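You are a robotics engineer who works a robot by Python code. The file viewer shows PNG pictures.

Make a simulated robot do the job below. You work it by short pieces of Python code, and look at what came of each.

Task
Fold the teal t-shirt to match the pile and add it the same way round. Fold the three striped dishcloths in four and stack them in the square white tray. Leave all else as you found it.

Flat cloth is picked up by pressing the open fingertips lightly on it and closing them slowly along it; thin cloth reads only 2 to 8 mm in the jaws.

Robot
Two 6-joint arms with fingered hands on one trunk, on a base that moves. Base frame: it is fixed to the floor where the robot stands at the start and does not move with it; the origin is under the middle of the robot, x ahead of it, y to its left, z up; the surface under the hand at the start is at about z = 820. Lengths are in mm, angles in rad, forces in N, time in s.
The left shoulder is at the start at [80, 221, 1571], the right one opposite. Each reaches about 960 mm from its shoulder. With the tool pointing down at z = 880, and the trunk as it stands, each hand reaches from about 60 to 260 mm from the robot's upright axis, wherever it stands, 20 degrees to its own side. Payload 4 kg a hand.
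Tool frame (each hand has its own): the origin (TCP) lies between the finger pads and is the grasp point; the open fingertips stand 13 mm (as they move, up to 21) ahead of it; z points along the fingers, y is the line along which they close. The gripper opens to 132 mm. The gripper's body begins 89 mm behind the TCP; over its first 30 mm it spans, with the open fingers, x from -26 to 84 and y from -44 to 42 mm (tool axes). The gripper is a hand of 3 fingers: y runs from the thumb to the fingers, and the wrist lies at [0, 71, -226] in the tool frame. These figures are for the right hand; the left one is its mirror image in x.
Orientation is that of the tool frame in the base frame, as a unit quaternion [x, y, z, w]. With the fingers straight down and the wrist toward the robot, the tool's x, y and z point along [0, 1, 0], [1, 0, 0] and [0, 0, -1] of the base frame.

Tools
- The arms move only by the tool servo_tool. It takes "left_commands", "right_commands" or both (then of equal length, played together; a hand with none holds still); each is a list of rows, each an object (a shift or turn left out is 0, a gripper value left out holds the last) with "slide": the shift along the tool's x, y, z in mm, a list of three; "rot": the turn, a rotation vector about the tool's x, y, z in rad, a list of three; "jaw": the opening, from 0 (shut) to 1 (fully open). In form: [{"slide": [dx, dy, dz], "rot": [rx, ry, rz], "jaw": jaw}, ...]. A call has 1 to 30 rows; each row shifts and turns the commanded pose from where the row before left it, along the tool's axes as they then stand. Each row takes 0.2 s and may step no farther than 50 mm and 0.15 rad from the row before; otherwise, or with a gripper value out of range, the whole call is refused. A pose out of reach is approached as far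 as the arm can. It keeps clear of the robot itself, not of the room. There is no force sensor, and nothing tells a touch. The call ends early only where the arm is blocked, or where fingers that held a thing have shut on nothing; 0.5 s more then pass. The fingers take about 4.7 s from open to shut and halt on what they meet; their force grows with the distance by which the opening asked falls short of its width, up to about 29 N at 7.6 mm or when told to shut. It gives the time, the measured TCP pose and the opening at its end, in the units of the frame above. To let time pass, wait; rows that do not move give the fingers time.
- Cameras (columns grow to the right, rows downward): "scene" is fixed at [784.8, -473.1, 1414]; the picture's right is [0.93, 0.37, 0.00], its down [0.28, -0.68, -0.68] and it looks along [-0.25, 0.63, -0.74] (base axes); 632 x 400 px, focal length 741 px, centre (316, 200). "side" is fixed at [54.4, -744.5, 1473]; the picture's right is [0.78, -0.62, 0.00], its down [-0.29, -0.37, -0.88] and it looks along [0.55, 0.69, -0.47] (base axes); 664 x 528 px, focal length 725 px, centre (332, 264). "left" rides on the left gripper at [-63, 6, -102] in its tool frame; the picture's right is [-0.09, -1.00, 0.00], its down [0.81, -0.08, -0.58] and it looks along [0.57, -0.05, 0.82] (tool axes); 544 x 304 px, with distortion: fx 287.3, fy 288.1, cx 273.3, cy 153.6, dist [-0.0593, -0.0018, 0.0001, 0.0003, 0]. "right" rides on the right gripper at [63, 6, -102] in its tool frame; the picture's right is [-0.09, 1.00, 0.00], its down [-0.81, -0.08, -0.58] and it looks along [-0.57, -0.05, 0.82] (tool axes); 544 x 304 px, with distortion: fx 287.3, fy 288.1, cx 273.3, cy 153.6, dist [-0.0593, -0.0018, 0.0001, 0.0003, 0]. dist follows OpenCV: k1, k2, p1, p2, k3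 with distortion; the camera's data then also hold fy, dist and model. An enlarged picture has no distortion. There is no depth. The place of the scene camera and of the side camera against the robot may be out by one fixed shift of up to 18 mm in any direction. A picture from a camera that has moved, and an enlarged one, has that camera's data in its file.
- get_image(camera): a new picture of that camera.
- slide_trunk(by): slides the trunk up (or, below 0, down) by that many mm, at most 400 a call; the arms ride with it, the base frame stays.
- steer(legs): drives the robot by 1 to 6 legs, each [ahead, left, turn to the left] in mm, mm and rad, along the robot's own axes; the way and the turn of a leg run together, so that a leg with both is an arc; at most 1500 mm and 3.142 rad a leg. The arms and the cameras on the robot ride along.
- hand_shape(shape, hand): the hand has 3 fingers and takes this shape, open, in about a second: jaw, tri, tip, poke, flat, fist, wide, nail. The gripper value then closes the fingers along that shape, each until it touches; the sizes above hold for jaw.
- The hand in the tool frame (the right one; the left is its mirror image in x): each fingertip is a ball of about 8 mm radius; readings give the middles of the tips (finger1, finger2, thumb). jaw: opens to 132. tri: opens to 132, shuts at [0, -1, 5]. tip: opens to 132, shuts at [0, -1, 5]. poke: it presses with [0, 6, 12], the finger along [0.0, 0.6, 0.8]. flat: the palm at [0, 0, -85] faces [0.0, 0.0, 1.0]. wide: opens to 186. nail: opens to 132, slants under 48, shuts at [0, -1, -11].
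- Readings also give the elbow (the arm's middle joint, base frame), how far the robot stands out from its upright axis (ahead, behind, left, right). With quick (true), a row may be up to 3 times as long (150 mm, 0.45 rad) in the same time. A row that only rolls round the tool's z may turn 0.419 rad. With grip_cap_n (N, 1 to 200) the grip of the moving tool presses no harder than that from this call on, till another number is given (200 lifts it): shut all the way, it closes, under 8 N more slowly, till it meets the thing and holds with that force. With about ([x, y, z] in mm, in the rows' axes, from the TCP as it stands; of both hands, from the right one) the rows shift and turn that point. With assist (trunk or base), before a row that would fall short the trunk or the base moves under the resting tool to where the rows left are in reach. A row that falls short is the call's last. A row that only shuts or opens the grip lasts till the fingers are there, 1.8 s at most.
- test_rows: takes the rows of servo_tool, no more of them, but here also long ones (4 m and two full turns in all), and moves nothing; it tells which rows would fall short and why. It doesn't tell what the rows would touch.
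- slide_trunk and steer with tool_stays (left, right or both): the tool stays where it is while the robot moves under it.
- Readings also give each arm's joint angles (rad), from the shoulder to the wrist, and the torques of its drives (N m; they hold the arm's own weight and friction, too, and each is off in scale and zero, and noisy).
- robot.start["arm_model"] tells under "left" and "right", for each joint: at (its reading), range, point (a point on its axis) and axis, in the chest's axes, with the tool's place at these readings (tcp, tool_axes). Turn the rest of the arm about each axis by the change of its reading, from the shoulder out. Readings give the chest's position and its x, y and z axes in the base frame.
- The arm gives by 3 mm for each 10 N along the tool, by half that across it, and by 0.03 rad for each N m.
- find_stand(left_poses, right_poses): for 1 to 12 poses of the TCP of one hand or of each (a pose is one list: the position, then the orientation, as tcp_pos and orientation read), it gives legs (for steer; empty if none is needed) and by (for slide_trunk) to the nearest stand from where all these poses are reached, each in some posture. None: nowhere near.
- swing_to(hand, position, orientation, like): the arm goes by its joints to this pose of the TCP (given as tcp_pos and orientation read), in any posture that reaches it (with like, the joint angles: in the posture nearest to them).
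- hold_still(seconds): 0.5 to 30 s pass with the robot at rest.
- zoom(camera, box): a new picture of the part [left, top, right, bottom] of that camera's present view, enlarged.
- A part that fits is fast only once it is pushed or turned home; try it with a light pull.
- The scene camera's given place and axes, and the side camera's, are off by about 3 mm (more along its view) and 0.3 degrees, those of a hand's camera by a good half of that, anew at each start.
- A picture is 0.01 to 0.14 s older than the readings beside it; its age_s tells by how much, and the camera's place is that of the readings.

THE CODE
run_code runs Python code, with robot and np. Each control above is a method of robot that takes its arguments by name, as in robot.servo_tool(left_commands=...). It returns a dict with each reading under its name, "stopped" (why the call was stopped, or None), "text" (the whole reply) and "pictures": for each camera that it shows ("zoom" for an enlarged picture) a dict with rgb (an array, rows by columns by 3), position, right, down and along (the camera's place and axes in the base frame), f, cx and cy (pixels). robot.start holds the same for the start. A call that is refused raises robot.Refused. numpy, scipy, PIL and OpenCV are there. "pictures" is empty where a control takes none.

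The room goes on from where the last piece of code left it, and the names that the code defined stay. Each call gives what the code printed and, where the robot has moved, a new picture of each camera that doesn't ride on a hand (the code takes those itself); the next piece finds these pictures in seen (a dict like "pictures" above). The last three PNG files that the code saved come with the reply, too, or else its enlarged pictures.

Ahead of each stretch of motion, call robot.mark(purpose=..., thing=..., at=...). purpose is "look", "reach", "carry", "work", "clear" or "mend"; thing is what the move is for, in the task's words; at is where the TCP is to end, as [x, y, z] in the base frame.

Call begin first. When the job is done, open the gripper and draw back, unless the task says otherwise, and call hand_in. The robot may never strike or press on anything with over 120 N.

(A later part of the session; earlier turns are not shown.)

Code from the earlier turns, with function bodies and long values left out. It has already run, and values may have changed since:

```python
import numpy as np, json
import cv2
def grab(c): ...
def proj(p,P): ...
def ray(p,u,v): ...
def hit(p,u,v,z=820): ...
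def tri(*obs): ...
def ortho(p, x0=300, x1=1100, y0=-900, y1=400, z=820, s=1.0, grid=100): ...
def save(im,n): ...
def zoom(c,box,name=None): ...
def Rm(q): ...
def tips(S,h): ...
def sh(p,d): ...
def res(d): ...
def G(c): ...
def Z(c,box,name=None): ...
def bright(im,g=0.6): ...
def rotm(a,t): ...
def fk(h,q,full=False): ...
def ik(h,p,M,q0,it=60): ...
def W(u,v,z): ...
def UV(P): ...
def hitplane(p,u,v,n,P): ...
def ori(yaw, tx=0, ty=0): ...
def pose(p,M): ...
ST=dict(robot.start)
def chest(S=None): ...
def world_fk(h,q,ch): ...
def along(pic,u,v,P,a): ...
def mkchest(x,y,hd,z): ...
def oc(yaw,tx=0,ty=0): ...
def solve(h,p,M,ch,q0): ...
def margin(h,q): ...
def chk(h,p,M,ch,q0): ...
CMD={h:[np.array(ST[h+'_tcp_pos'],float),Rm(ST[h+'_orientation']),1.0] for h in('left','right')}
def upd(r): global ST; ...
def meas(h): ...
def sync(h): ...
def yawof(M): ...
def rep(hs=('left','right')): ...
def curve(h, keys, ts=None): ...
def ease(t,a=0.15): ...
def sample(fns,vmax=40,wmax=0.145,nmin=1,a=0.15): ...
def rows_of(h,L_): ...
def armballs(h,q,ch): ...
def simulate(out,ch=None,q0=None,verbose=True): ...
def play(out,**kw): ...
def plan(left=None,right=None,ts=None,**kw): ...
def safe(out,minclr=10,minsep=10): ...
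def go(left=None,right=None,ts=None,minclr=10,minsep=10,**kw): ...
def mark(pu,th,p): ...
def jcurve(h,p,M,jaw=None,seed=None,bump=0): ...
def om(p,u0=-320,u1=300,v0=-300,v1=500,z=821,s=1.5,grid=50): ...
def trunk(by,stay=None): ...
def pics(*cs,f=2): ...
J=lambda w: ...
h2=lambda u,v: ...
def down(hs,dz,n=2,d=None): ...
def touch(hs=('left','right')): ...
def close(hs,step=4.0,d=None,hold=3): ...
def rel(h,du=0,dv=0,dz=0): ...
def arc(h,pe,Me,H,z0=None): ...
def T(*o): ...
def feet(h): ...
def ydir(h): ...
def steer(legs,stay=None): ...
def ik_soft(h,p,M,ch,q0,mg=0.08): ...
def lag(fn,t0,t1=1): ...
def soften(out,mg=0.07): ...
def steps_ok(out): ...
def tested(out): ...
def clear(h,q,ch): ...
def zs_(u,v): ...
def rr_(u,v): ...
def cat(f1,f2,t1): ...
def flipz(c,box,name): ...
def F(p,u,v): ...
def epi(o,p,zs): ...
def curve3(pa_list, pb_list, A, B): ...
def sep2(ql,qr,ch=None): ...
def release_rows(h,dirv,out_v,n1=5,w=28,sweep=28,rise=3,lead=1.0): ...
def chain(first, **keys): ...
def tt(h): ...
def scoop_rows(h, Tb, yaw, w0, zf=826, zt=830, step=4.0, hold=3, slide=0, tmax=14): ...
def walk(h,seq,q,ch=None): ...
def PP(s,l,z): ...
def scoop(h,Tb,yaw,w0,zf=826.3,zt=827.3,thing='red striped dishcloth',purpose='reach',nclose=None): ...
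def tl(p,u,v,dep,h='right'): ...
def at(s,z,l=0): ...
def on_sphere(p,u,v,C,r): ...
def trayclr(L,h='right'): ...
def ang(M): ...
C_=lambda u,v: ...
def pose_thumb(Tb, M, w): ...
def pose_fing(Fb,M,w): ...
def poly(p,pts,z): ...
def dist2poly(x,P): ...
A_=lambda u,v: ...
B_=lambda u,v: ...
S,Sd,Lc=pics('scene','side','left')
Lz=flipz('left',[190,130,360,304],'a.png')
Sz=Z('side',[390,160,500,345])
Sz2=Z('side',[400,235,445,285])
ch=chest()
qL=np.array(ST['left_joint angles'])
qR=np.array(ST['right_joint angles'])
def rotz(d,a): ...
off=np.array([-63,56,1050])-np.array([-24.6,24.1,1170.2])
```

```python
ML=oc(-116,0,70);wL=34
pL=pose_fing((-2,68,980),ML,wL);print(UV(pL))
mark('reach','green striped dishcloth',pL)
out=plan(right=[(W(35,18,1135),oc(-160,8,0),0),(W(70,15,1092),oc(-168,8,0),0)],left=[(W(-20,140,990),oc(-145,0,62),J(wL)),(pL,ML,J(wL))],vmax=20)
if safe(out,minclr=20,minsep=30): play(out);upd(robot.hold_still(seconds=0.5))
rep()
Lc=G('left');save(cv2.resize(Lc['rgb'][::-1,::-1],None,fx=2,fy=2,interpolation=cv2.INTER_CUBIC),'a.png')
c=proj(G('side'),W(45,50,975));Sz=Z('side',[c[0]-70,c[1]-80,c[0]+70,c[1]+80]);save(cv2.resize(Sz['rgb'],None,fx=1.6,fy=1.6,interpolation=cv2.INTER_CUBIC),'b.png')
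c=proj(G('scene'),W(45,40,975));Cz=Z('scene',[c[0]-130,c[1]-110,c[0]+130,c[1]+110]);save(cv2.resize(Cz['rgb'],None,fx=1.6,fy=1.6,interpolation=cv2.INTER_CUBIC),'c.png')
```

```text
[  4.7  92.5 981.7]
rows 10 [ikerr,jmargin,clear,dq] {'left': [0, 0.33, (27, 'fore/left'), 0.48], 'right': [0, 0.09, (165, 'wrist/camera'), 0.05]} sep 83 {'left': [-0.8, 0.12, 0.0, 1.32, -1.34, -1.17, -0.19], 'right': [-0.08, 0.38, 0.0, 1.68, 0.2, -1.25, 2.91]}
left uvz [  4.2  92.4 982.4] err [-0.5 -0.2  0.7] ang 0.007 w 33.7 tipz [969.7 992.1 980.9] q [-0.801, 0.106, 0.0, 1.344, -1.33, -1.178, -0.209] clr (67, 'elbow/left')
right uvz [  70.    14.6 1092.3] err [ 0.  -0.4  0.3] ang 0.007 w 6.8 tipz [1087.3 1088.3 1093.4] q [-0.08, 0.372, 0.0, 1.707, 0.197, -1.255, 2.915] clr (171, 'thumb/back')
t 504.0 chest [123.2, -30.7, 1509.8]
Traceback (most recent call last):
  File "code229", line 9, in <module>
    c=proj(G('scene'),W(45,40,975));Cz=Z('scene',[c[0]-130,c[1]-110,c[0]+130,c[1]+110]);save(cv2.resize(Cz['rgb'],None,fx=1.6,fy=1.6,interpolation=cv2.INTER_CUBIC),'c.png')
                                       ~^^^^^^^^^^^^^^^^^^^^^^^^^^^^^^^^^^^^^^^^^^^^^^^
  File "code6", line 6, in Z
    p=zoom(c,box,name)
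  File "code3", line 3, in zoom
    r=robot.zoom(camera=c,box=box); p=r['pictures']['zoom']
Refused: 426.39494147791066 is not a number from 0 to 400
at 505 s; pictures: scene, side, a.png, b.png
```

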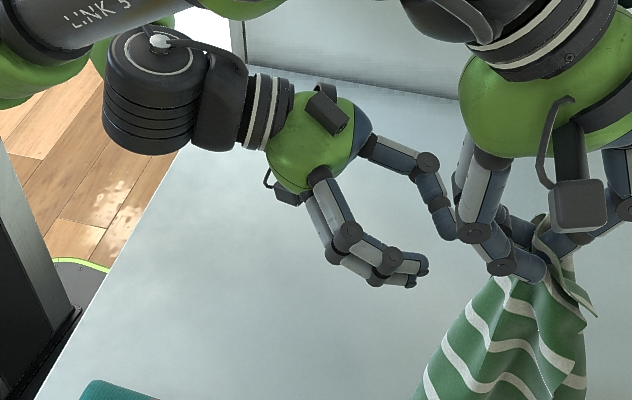

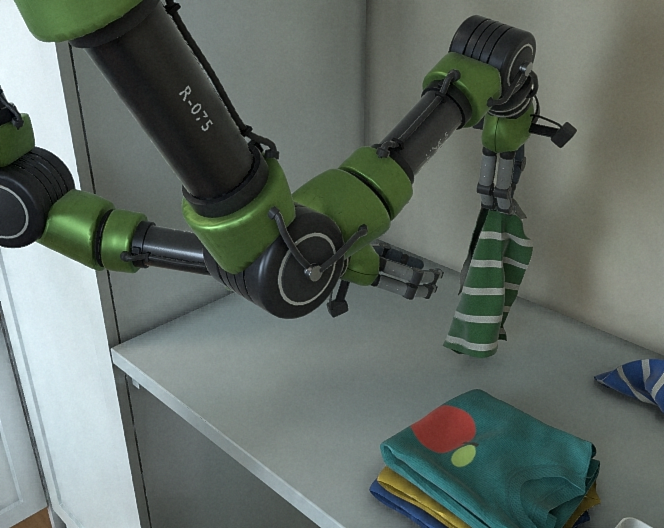

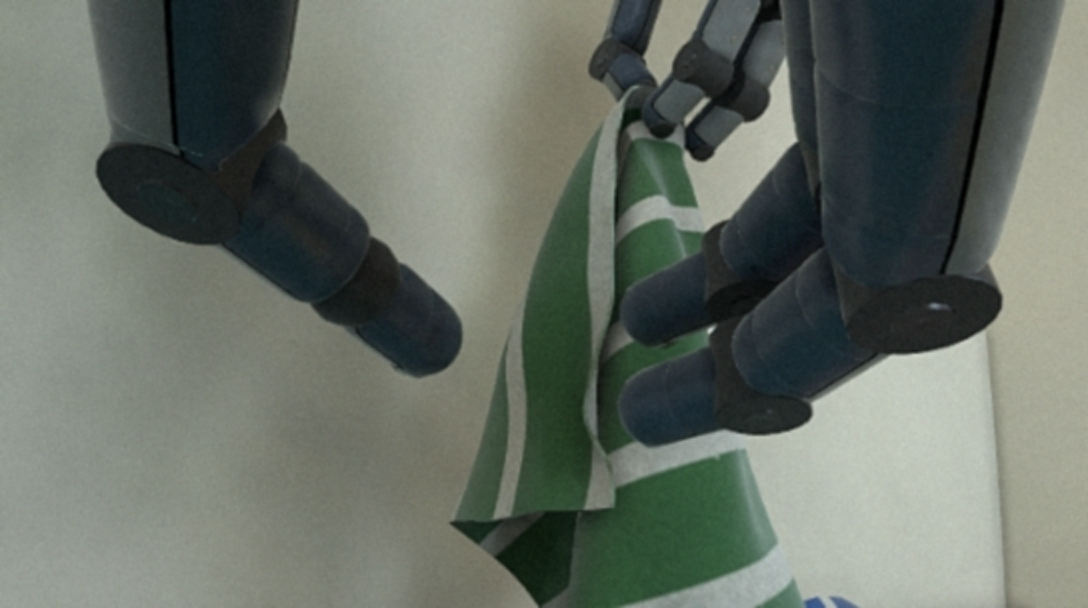

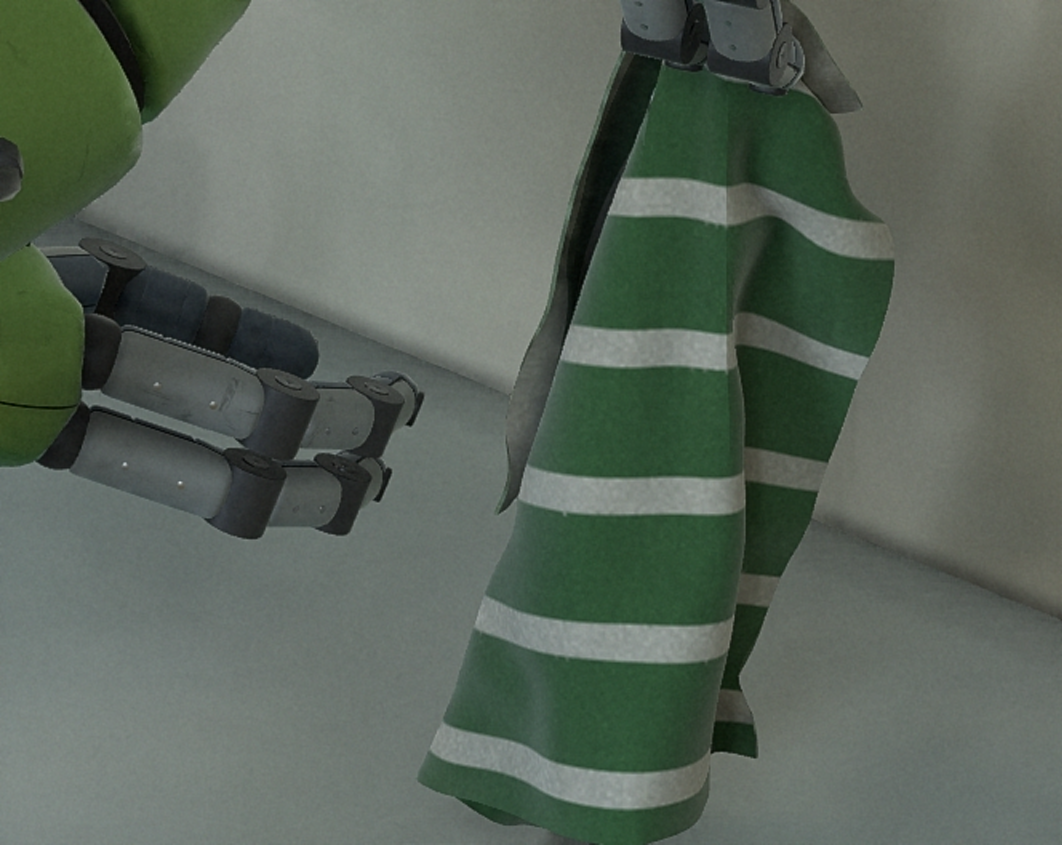

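```python
Lz=flipz('left',[190,20,340,170],'a.png')
c=proj(G('side'),W(45,50,965));Sz2=Z('side',[c[0]-30,c[1]-35,c[0]+30,c[1]+35]);save(cv2.resize(Sz2['rgb'],None,fx=1.5,fy=1.5,interpolation=cv2.INTER_CUBIC),'b.png')
s16=lambda u,v:(Sz,u/1.6-.2,v/1.6-.2)
print('C',T(F(Lc,612,507),s16(499,513)))
print('edge',curve3([(610,470),(597,430),(598,380),(606,330),(614,280),(615,200)],[(499,513),(508,470),(505,430),(514,385),(535,335),(550,295),(560,240),(580,160),(605,100)],lambda u,v:F(Lc,u,v),s16))
print(UV(Lc['position']),feet('left'))
```

```text
C (array([ 38.2,  53. , 946.1]), [1.8, 1.8])
edge [([39.0, 53.0, 954.0], 0.2), ([43.0, 56.0, 965.0], 0.0), ([43.0, 56.0, 979.0], 0.2), ([45.0, 54.0, 995.0], 0.0), ([48.0, 50.0, 1012.0], 0.2), ([52.0, 49.0, 1042.0], 0.2)]
[-104.3  139.3  958.1] [[-6.0, 69.8, 969.7], [1.0, 66.7, 992.1], [18.3, 114.3, 980.9]]
at 509 s; pictures: a.png, b.png
```

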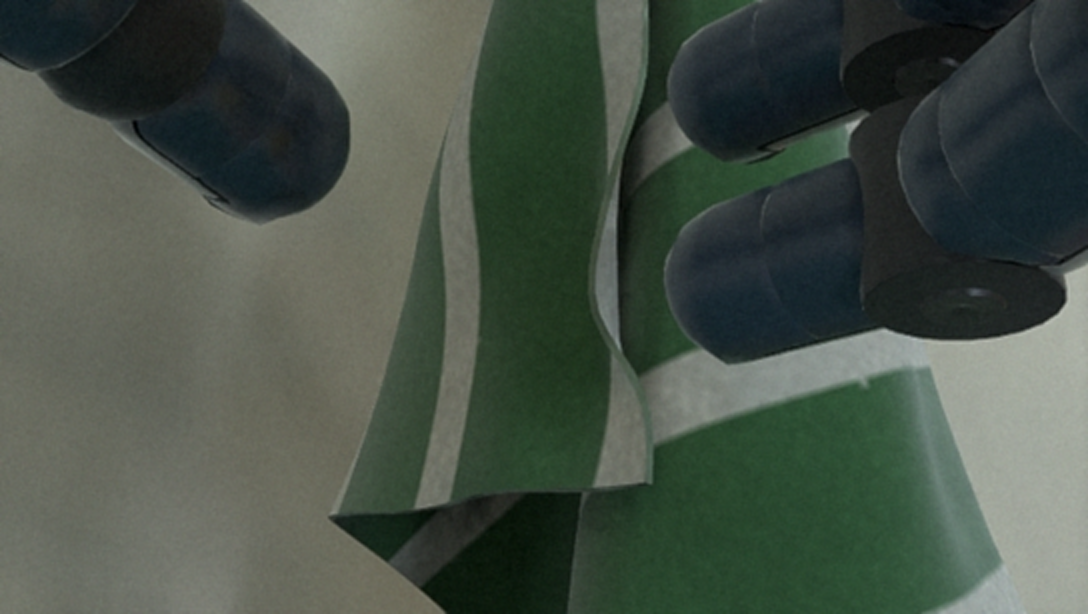

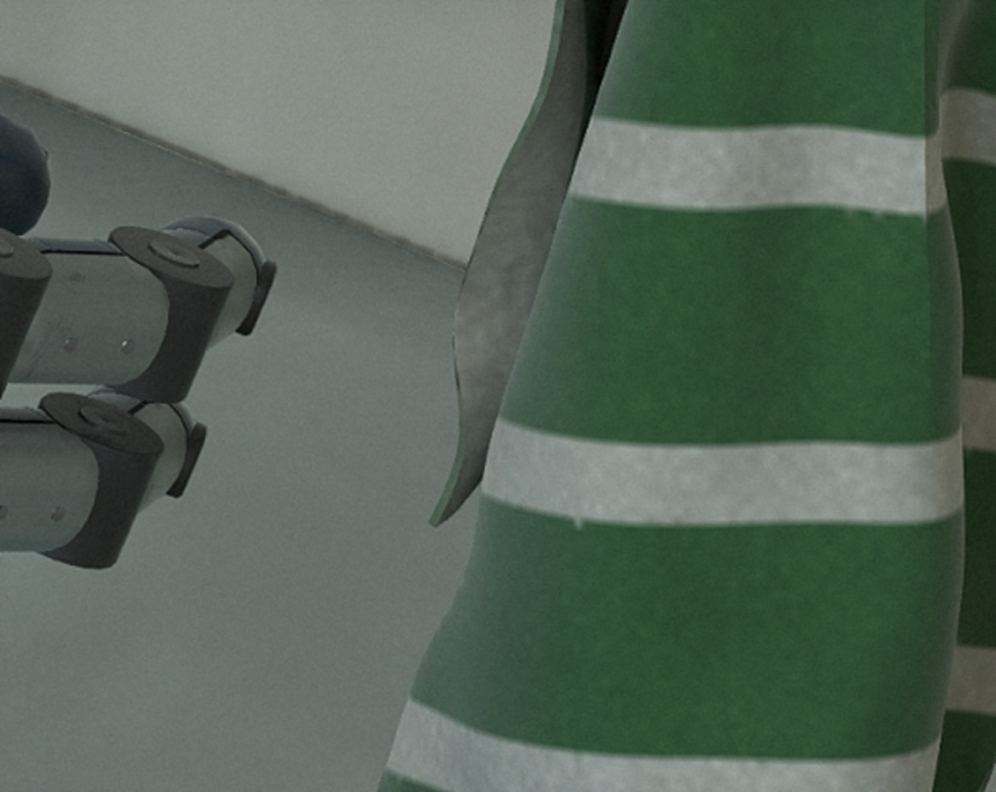

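```python
s15=lambda u,v:(Sz2,u/1.5-.17,v/1.5-.17)
print('C',T(F(Lz,650,484),s15(435,524)))
print('notch',T(F(Lz,866,385),s15(580,525)))
print('edge',curve3([(652,440),(640,385),(612,345),(593,290),(605,215),(635,120),(647,40)],[(435,524),(460,470),(460,410),(454,340),(468,260),(500,175),(540,95),(555,10)],lambda u,v:F(Lz,u,v),s15))
print('stripe low',curve3([(700,431),(760,411),(820,394),(900,372)],[(482,495),(520,509),(560,518),(620,522),(700,523),(800,523)],lambda u,v:F(Lz,u,v),s15))
print('stripe up',curve3([(660,366),(700,349)],[(498,418),(530,428),(580,437),(650,442)],lambda u,v:F(Lz,u,v),s15))
C3,_=tri(F(Lz,650,484),s15(435,524))
for a,r_ in[((594,489),9.6),((418,507),48),((452,501),38.5)]:
    print(r_,on_sphere(*F(Lz,*a),C3,r_*0.98))
```

```text
C (array([ 38.6,  53.4, 945.9]), [1.3, 1.3])
notch (array([ 28.5,  25.5, 961.3]), [1.3, 1.3])
edge [([39.0, 53.0, 950.0], 0.0), ([42.0, 53.0, 958.0], 0.0), ([45.0, 56.0, 963.0], 0.0), ([47.0, 59.0, 970.0], 0.0), ([47.0, 58.0, 981.0], 0.0), ([47.0, 54.0, 996.0], 0.2), ([49.0, 51.0, 1010.0], 0.2)]
stripe low [([43.0, 42.0, 952.0], 0.0), ([40.0, 34.0, 955.0], 0.0), ([48.0, 17.0, 958.0], 0.0), ([43.0, 6.0, 964.0], 2.0)]
stripe up [([48.0, 46.0, 960.0], 0.0), ([44.0, 42.0, 963.0], 0.0)]
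9.6 [array([ 36.4,  62.3, 944. ]), array([ 46.9,  56.5, 942.9])]
48 [array([ 15.4,  94.3, 943.5]), array([ 81.6,  69.4, 935.4])]
38.5 [array([ 22.8,  87.6, 943.3]), array([ 72.7,  67.2, 937.5])]
at 509 s; pictures: none, as the robot has not moved
```

```python
mark('reach','green striped dishcloth',pose_fing((62,41.5,968),ML,16))
out=plan(left=[(pose_fing((28,44,969),ML,32),ML,J(32)),(pose_fing((48,35,968),ML,32),ML,J(32))],vmax=12)
for Fb,w_ in[((53,36.5,968),29),((58,39,968),25),((62,42,968),21)]: out['left'].append((pose_fing(Fb,ML,w_),ML,J(w_)))
if safe(out,minclr=20,minsep=30): play(out)
rep(('left',));print(feet('left'))
Lz=flipz('left',[180,50,370,200],'a.png')
c=proj(G('side'),W(50,45,965));Sz2=Z('side',[c[0]-40,c[1]-45,c[0]+40,c[1]+45]);save(cv2.resize(Sz2['rgb'],None,fx=1.5,fy=1.5,interpolation=cv2.INTER_CUBIC),'b.png')
```

```text
rows 10 [ikerr,jmargin,clear,dq] {'left': [0, 0.84, (67, 'elbow/left'), 0.05]} sep 81 {'left': [-0.74, 0.33, 0.0, 1.0, -1.4, -1.09, -0.09]}
left uvz [ 64.5  59.5 970.2] err [-1.2 -1.4  0.5] ang 0.007 w 18.7 tipz [957.1 979.4 968.7] q [-0.742, 0.312, 0.0, 1.03, -1.384, -1.098, -0.106] clr (75, 'elbow/left')
t 511.6 chest [123.5, -30.9, 1509.8]
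[[56.9, 43.4, 957.1], [65.3, 40.6, 979.4], [76.1, 74.8, 968.7]]
at 512 s; pictures: scene, side, a.png, b.png
```

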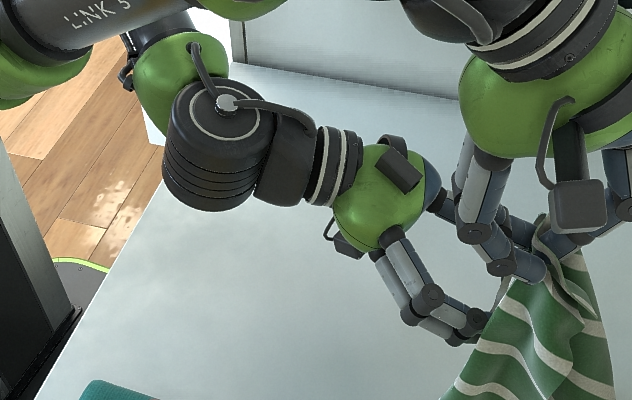

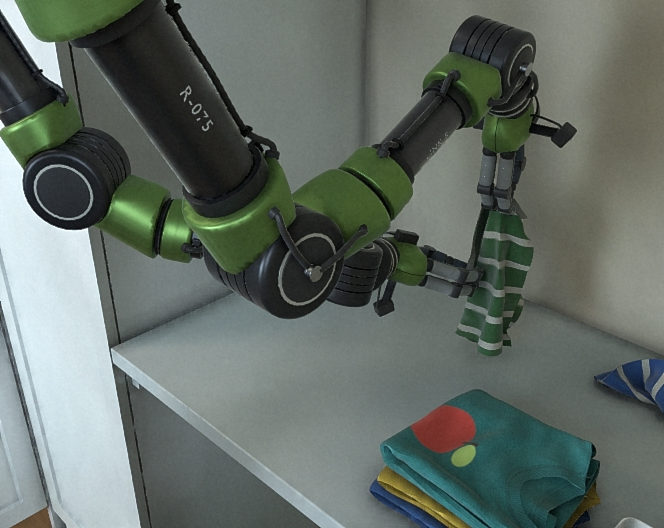

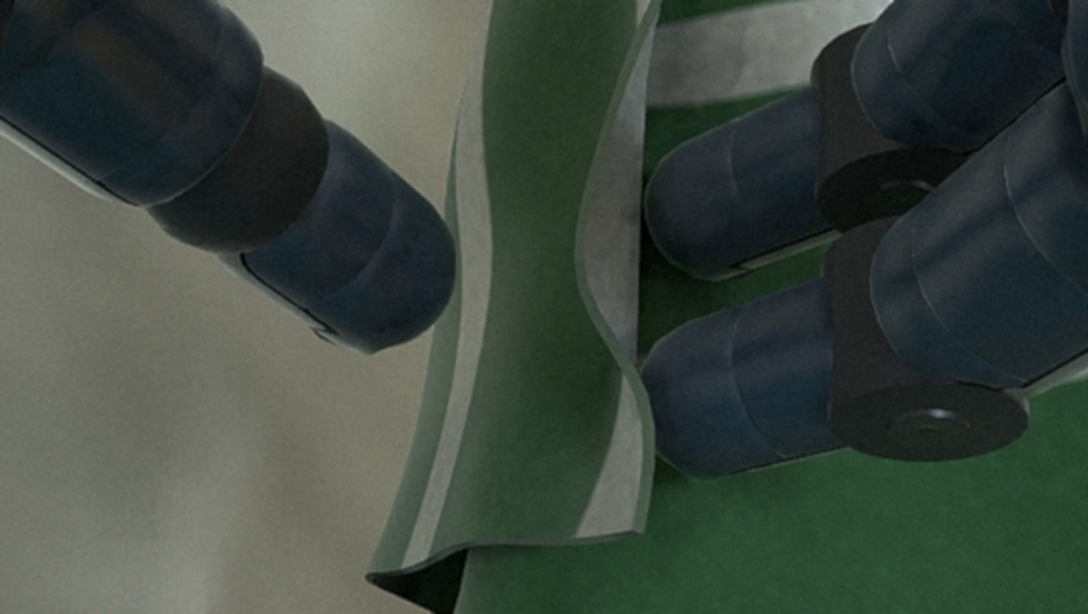

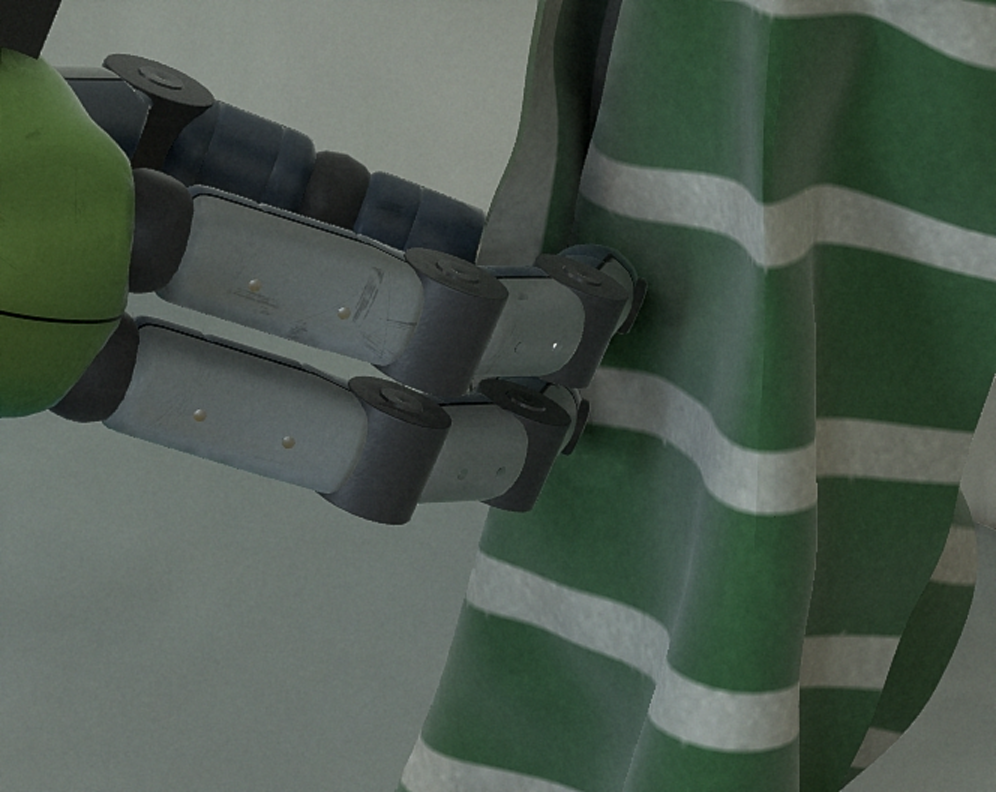

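```python
p,M=meas('left')
res=curve3([(590,170),(620,80),(577,255)],[(537,0),(525,80),(510,160),(490,215),(478,262)],lambda u,v:F(Lz,u,v),s15)
for x,e in res: print(x,e,(M.T@(W(*x)-p)).round(1))
print(tt('left'))
# lower edge from stripe width
for a,b in[((643,531),(577,537))]:
    o,d=ray(*F(Lz,*a));o2,d2=ray(*F(Lz,*b))
    for t in(105,115,125): print(t,(M.T@(o+d/np.linalg.norm(d)*t-p)).round(1))
```

```text
[62.0, 58.0, 979.0] 2.2 [ 7.7  2.5 -4.6]
[59.0, 56.0, 988.0] 0.0 [15.5  5.6 -9.4]
[66.0, 59.0, 974.0] 9.0 [ 4.1 -0.2  0.1]
[[-12.2, 17.8, 4.8], [11.7, 16.6, 5.3], [-0.1, -18.8, 3.9]]
105 [-29.7  10.4  -3. ]
115 [-26.4  10.8   6.4]
125 [-23.2  11.3  15.9]
at 512 s; pictures: none, as the robot has not moved
```

```python
p0=CMD['left'][0].copy()
L=[(p0+ML@np.array([0,y_,z_]),ML,J(w_)) for y_,z_,w_ in[(-1,4,21),(-1.5,9,20),(-1,13,17),(0,14,14)]]
out={'left':L}
if safe(out,minclr=20,minsep=30): play(out)
rep(('left',));print(feet('left'))
Lz=flipz('left',[180,50,370,200],'a.png')
c=proj(G('side'),W(60,45,965));Sz2=Z('side',[c[0]-40,c[1]-45,c[0]+40,c[1]+45]);save(cv2.resize(Sz2['rgb'],None,fx=1.5,fy=1.5,interpolation=cv2.INTER_CUBIC),'b.png')
Cz=Z('scene',[440,270,580,380]);save(cv2.resize(Cz['rgb'],None,fx=1.5,fy=1.5,interpolation=cv2.INTER_CUBIC),'c.png')
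```

```text
rows 4 [ikerr,jmargin,clear,dq] {'left': [0, 0.87, (77, 'elbow/left'), 0.05]} sep 77 {'left': [-0.73, 0.38, 0.0, 0.91, -1.42, -1.07, -0.04]}
left uvz [ 76.4  54.1 965.9] err [-1.2 -1.   1. ] ang 0.007 w 14.6 tipz [953.4 975.9 964.9] q [-0.731, 0.36, 0.0, 0.948, -1.403, -1.08, -0.07] clr (81, 'elbow/left')
t 517.8 chest [123.6, -31.0, 1509.8]
[[70.1, 43.9, 953.4], [77.7, 40.3, 975.9], [83.3, 63.6, 964.9]]
at 519 s; pictures: scene, side, a.png, b.png, c.png
```

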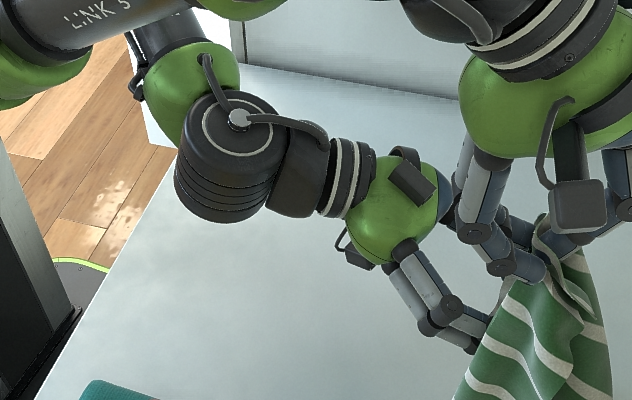

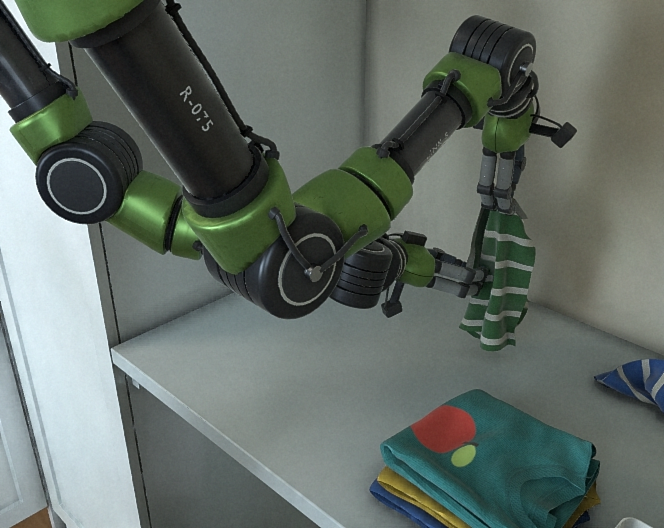

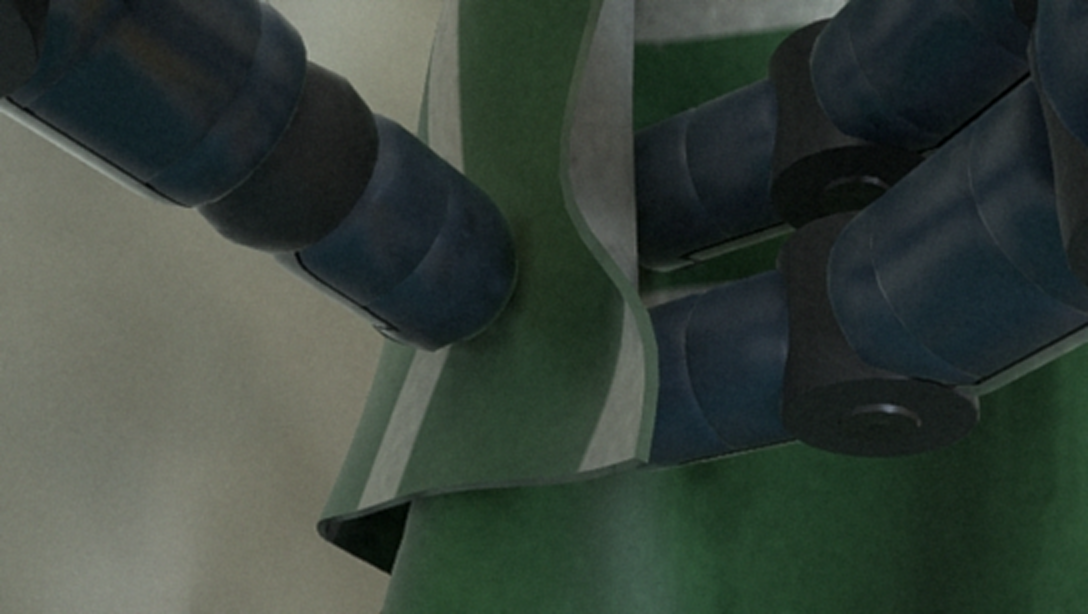

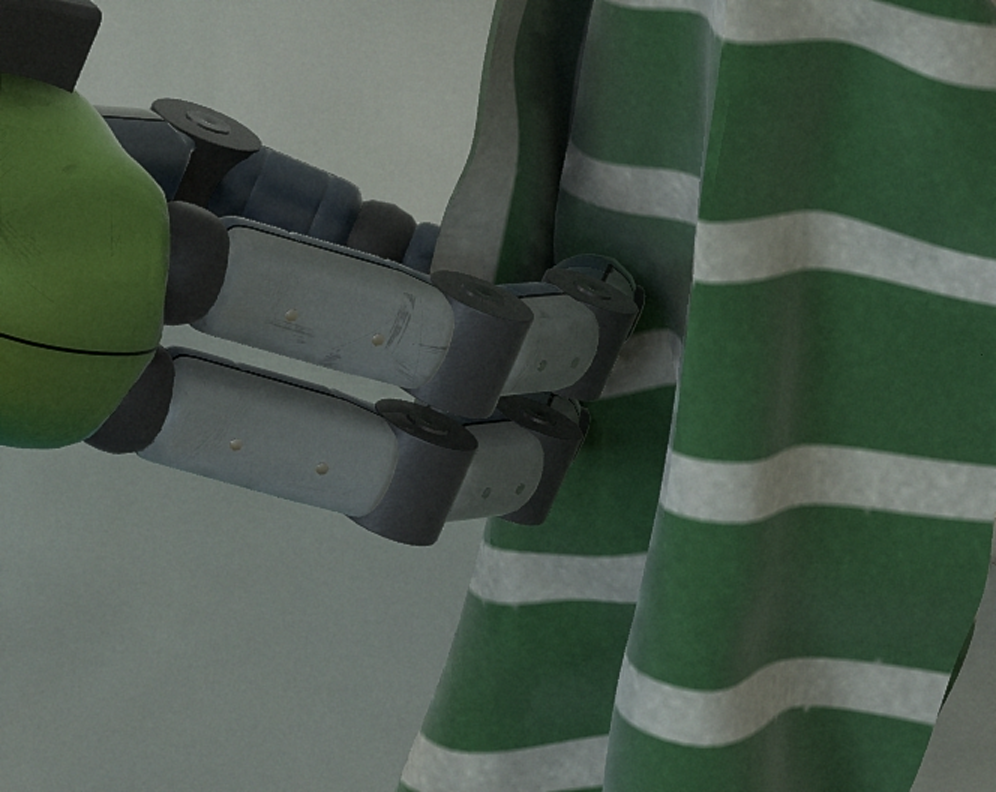

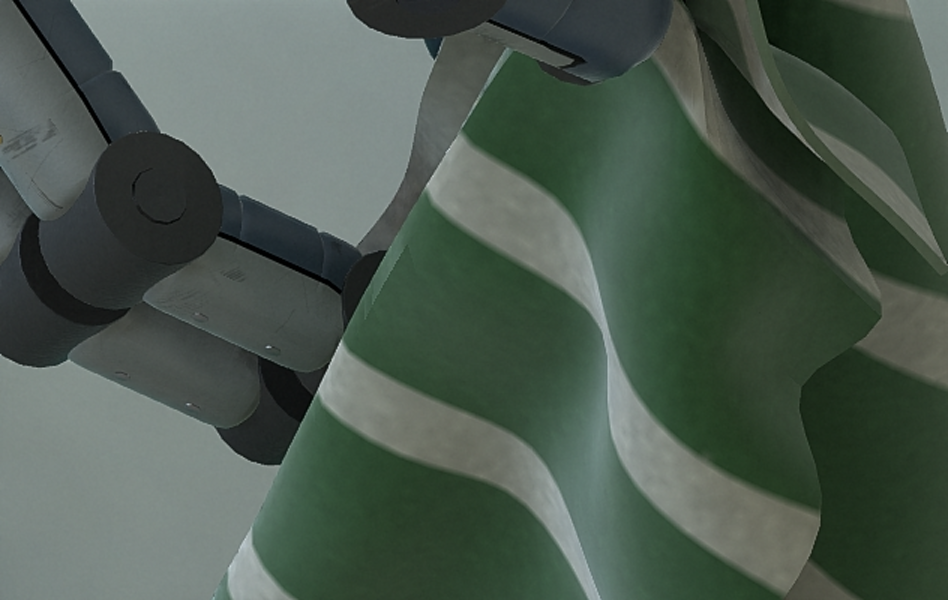

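```python
p0=CMD['left'][0].copy()
L=[(p0+ML@np.array([0,y_,z_]),ML,j_) for y_,z_,j_ in[(-1,-2,J(12)),(-2,-3,0),(-2,-3,0),(-2,-3,0),(-2,-3,0)]]
play({'left':L});rep(('left',));print(tt('left'))
mark('work','green striped dishcloth',W(25,125,1010))
out=plan(left=[(W(55,85,975),oc(-130,0,66),0),(W(25,135,1030),oc(-165,0,50),0)],right=[(W(62,15,1100),oc(-166,6,0),0),(W(40,10,1120),oc(-162,4,0),0)],vmax=18)
if safe(out,minclr=20,minsep=30): play(out)
rep()
S,Sd,Lc=pics('scene','side','left')
```

```text
left uvz [ 75.   56.7 967.3] err [-0.9 -1.4  1.4] ang 0.007 w 0.0 tipz [953.4 976.5 965.5] q [-0.73, 0.346, 0.0, 0.969, -1.4, -1.082, -0.08] clr (78, 'elbow/left')
t 523.8 chest [123.6, -31.0, 1509.8]
[[-13.0, 5.0, 5.0], [12.2, 3.2, 6.4], [-0.4, -4.3, 4.1]]
rows 9 [ikerr,jmargin,clear,dq] {'left': [0, 0.84, (40, 'elbow/left'), 0.37], 'right': [0, 0.09, (166, 'wrist/camera'), 0.03]} sep 81 {'left': [-0.29, 0.1, 0.0, 1.68, 0.08, -0.73, -2.16], 'right': [-0.06, 0.39, 0.0, 1.78, 0.26, -1.45, 2.83]}
left uvz [  23.9  134.5 1031. ] err [-1.1 -0.6  1. ] ang 0.008 w 0.0 tipz [1018.3 1036.3 1028.8] q [-0.295, 0.086, 0.0, 1.703, 0.091, -0.731, -2.161] clr (43, 'elbow/left')
right uvz [  39.9   10.  1120.5] err [-0.1 -0.   0.5] ang 0.002 w 6.5 tipz [1116.1 1116.9 1121.2] q [-0.059, 0.384, 0.0, 1.801, 0.26, -1.454, 2.834] clr (167, 'wrist/camera')
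t 526.5 chest [123.4, -30.3, 1509.8]
at 528 s; pictures: scene, side, a.png, b.png, c.png
```

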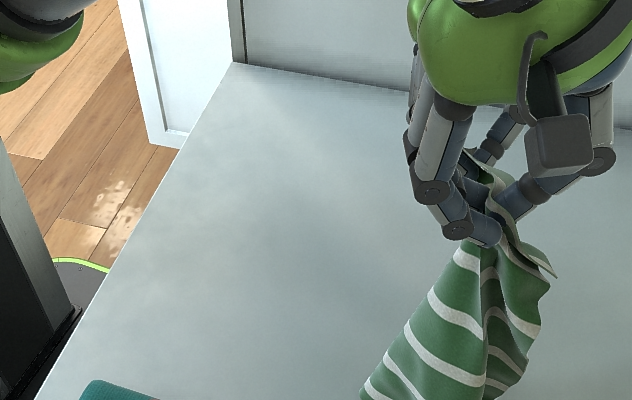

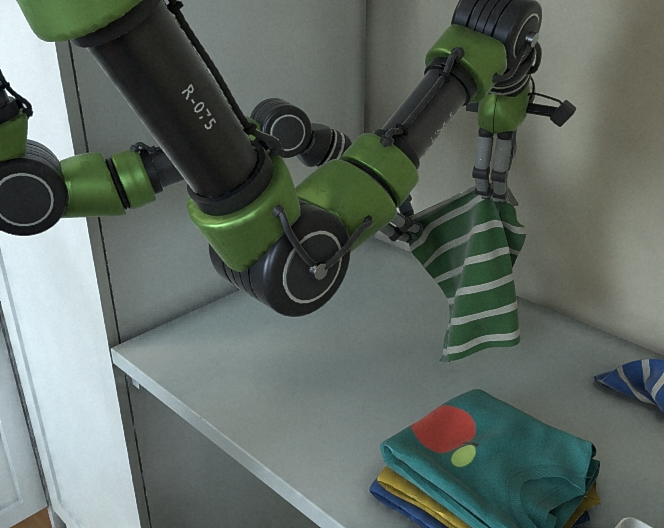

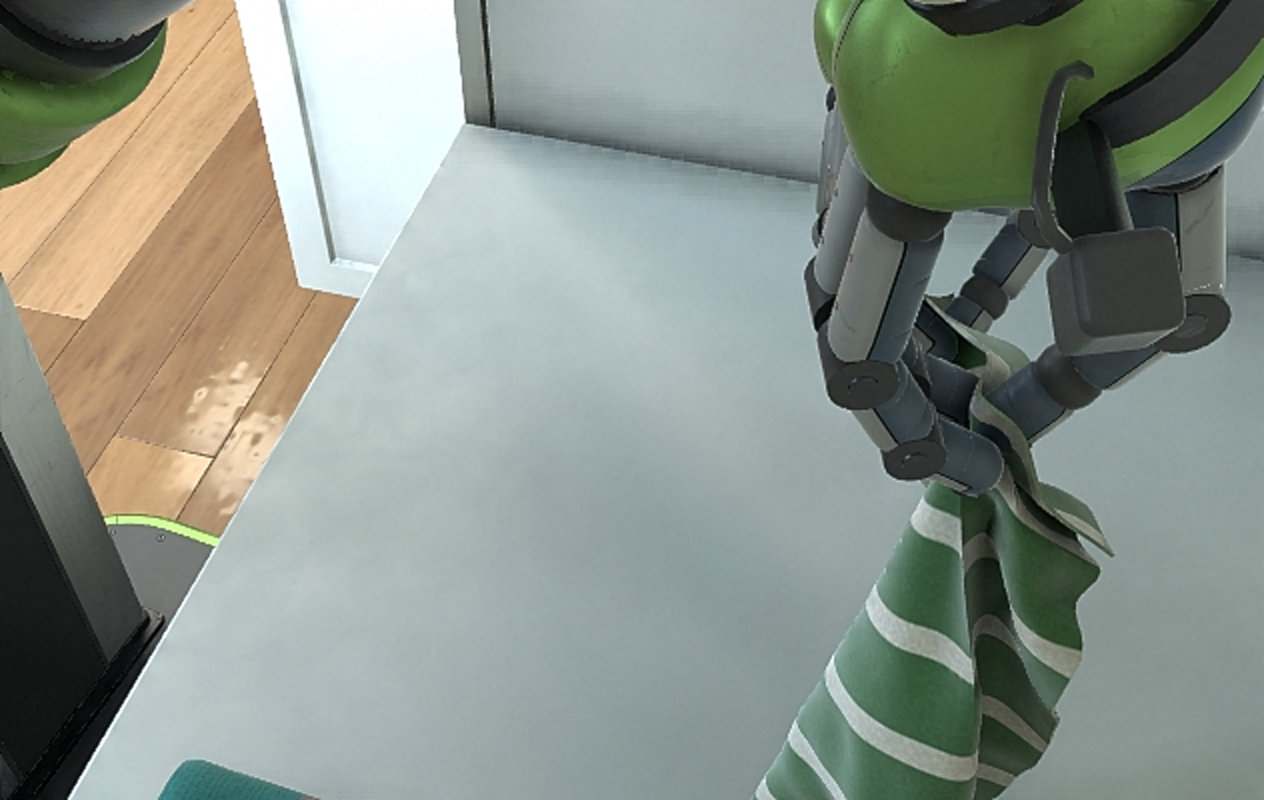

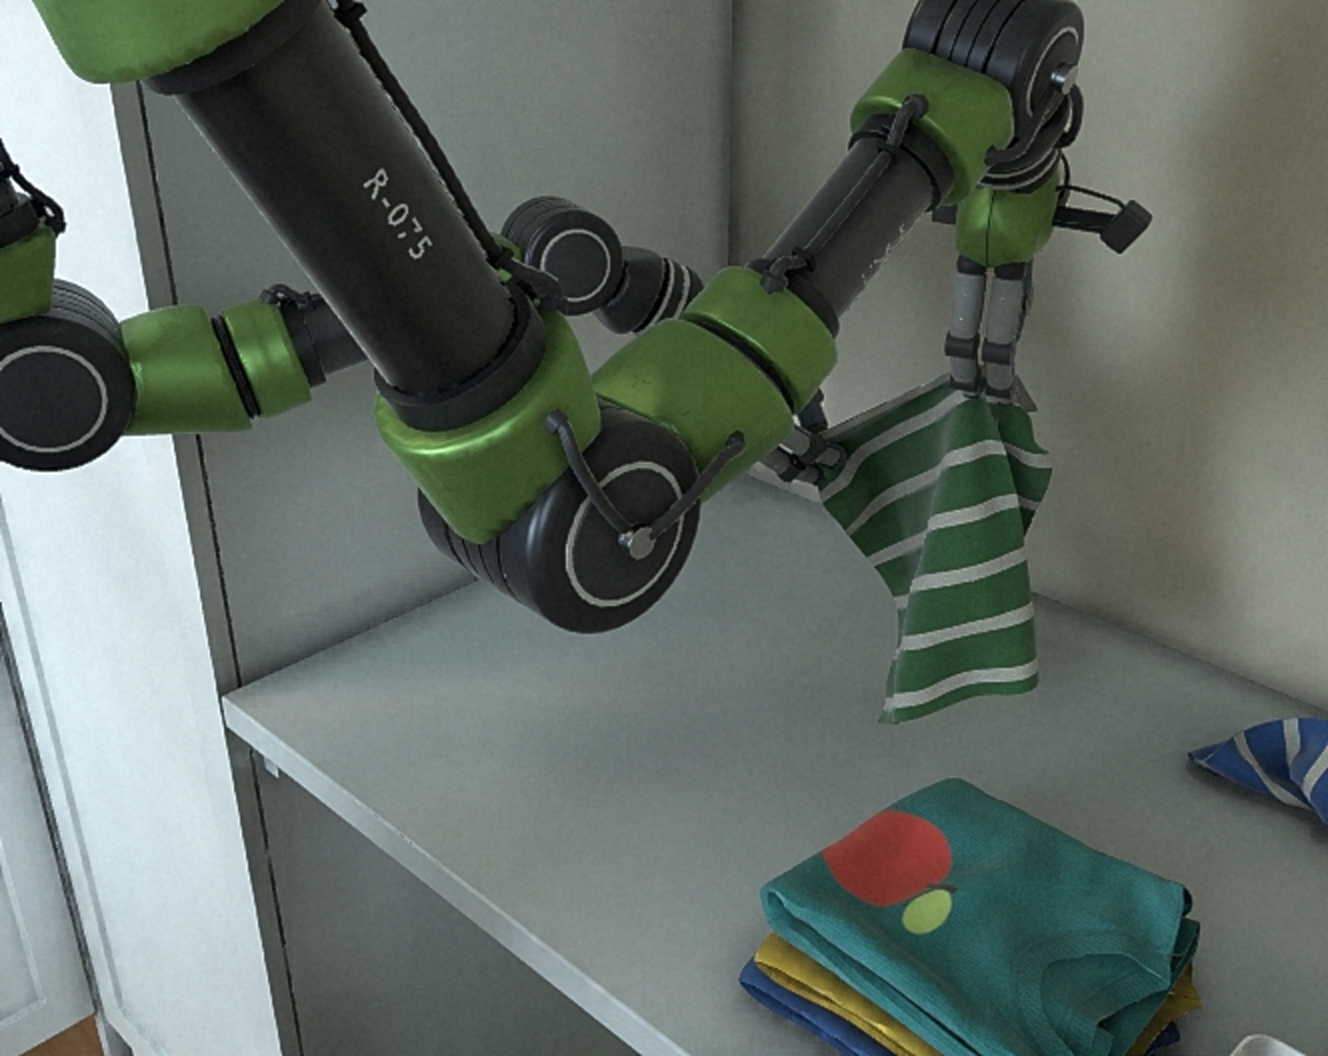

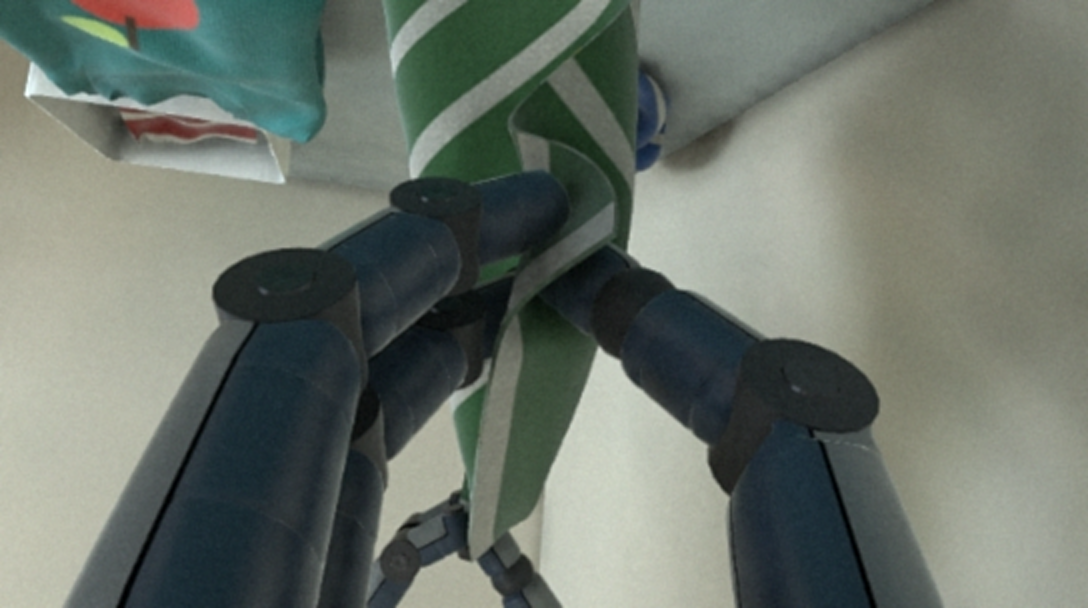

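```python
print('D',T((S,*h2(1112,555)),(Sd,*h2(1037,410))),UV(meas('right')[0]))
mark('work','green striped dishcloth',W(-55,112,1030))
out=plan(left=[(W(-20,175,1115),oc(-176,6,22),0),(W(-50,165,1165),oc(-178,10,6),0),(W(-55,155,1180),oc(-180,12,0),0)],
         right=[(W(0,30,1105),oc(-160,4,-14),0),(W(-35,62,1060),oc(-160,3,-42),0),(W(-52,110,1033),oc(-160,3,-60),0)],ts=[0.38,0.72,1],vmax=20)
print([round(np.linalg.norm(a[0]-b[0])) for a,b in zip(out['left'],out['right'])])
if safe(out,minclr=20,minsep=15): play(out)
rep()
S,Sd=pics('scene','side')
Rr=G('right');save(cv2.resize(Rr['rgb'][::-1,::-1],None,fx=2,fy=2,interpolation=cv2.INTER_CUBIC),'c.png')
```

```text
D (array([  82.4,   -1.5, 1091.4]), [1.8, 1.8]) [  39.9   10.  1120.5]
[154, 153, 152, 152, 151, 150, 147, 144, 142, 143, 145, 147, 149, 150, 152, 153, 154, 154]
rows 18 [ikerr,jmargin,clear,dq] {'left': [0, 0.38, (28, 'elbow/left'), 0.11], 'right': [0, 0.1, (149, 'wrist/camera'), 0.08]} sep 98 {'left': [-0.66, 0.32, 0.0, 2.05, -0.59, -1.62, -2.63], 'right': [0.12, 0.27, 0.0, 1.37, 1.2, -1.41, 2.87]}
left uvz [ -55.7  155.2 1179.8] err [-0.7  0.2 -0.2] ang 0.007 w 0.0 tipz [1174.2 1173.5 1177.2] q [-0.665, 0.318, 0.0, 2.063, -0.59, -1.635, -2.628] clr (64, 'elbow/left')
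right uvz [ -51.5  110.  1034.4] err [0.5 0.1 1.4] ang 0.007 w 6.3 tipz [1021.5 1042.7 1034. ] q [0.119, 0.253, 0.0, 1.391, 1.203, -1.408, 2.882] clr (187, 'cam/top')
t 532.1 chest [123.3, -31.0, 1509.8]
at 533 s; pictures: scene, side, a.png, b.png, c.png
```

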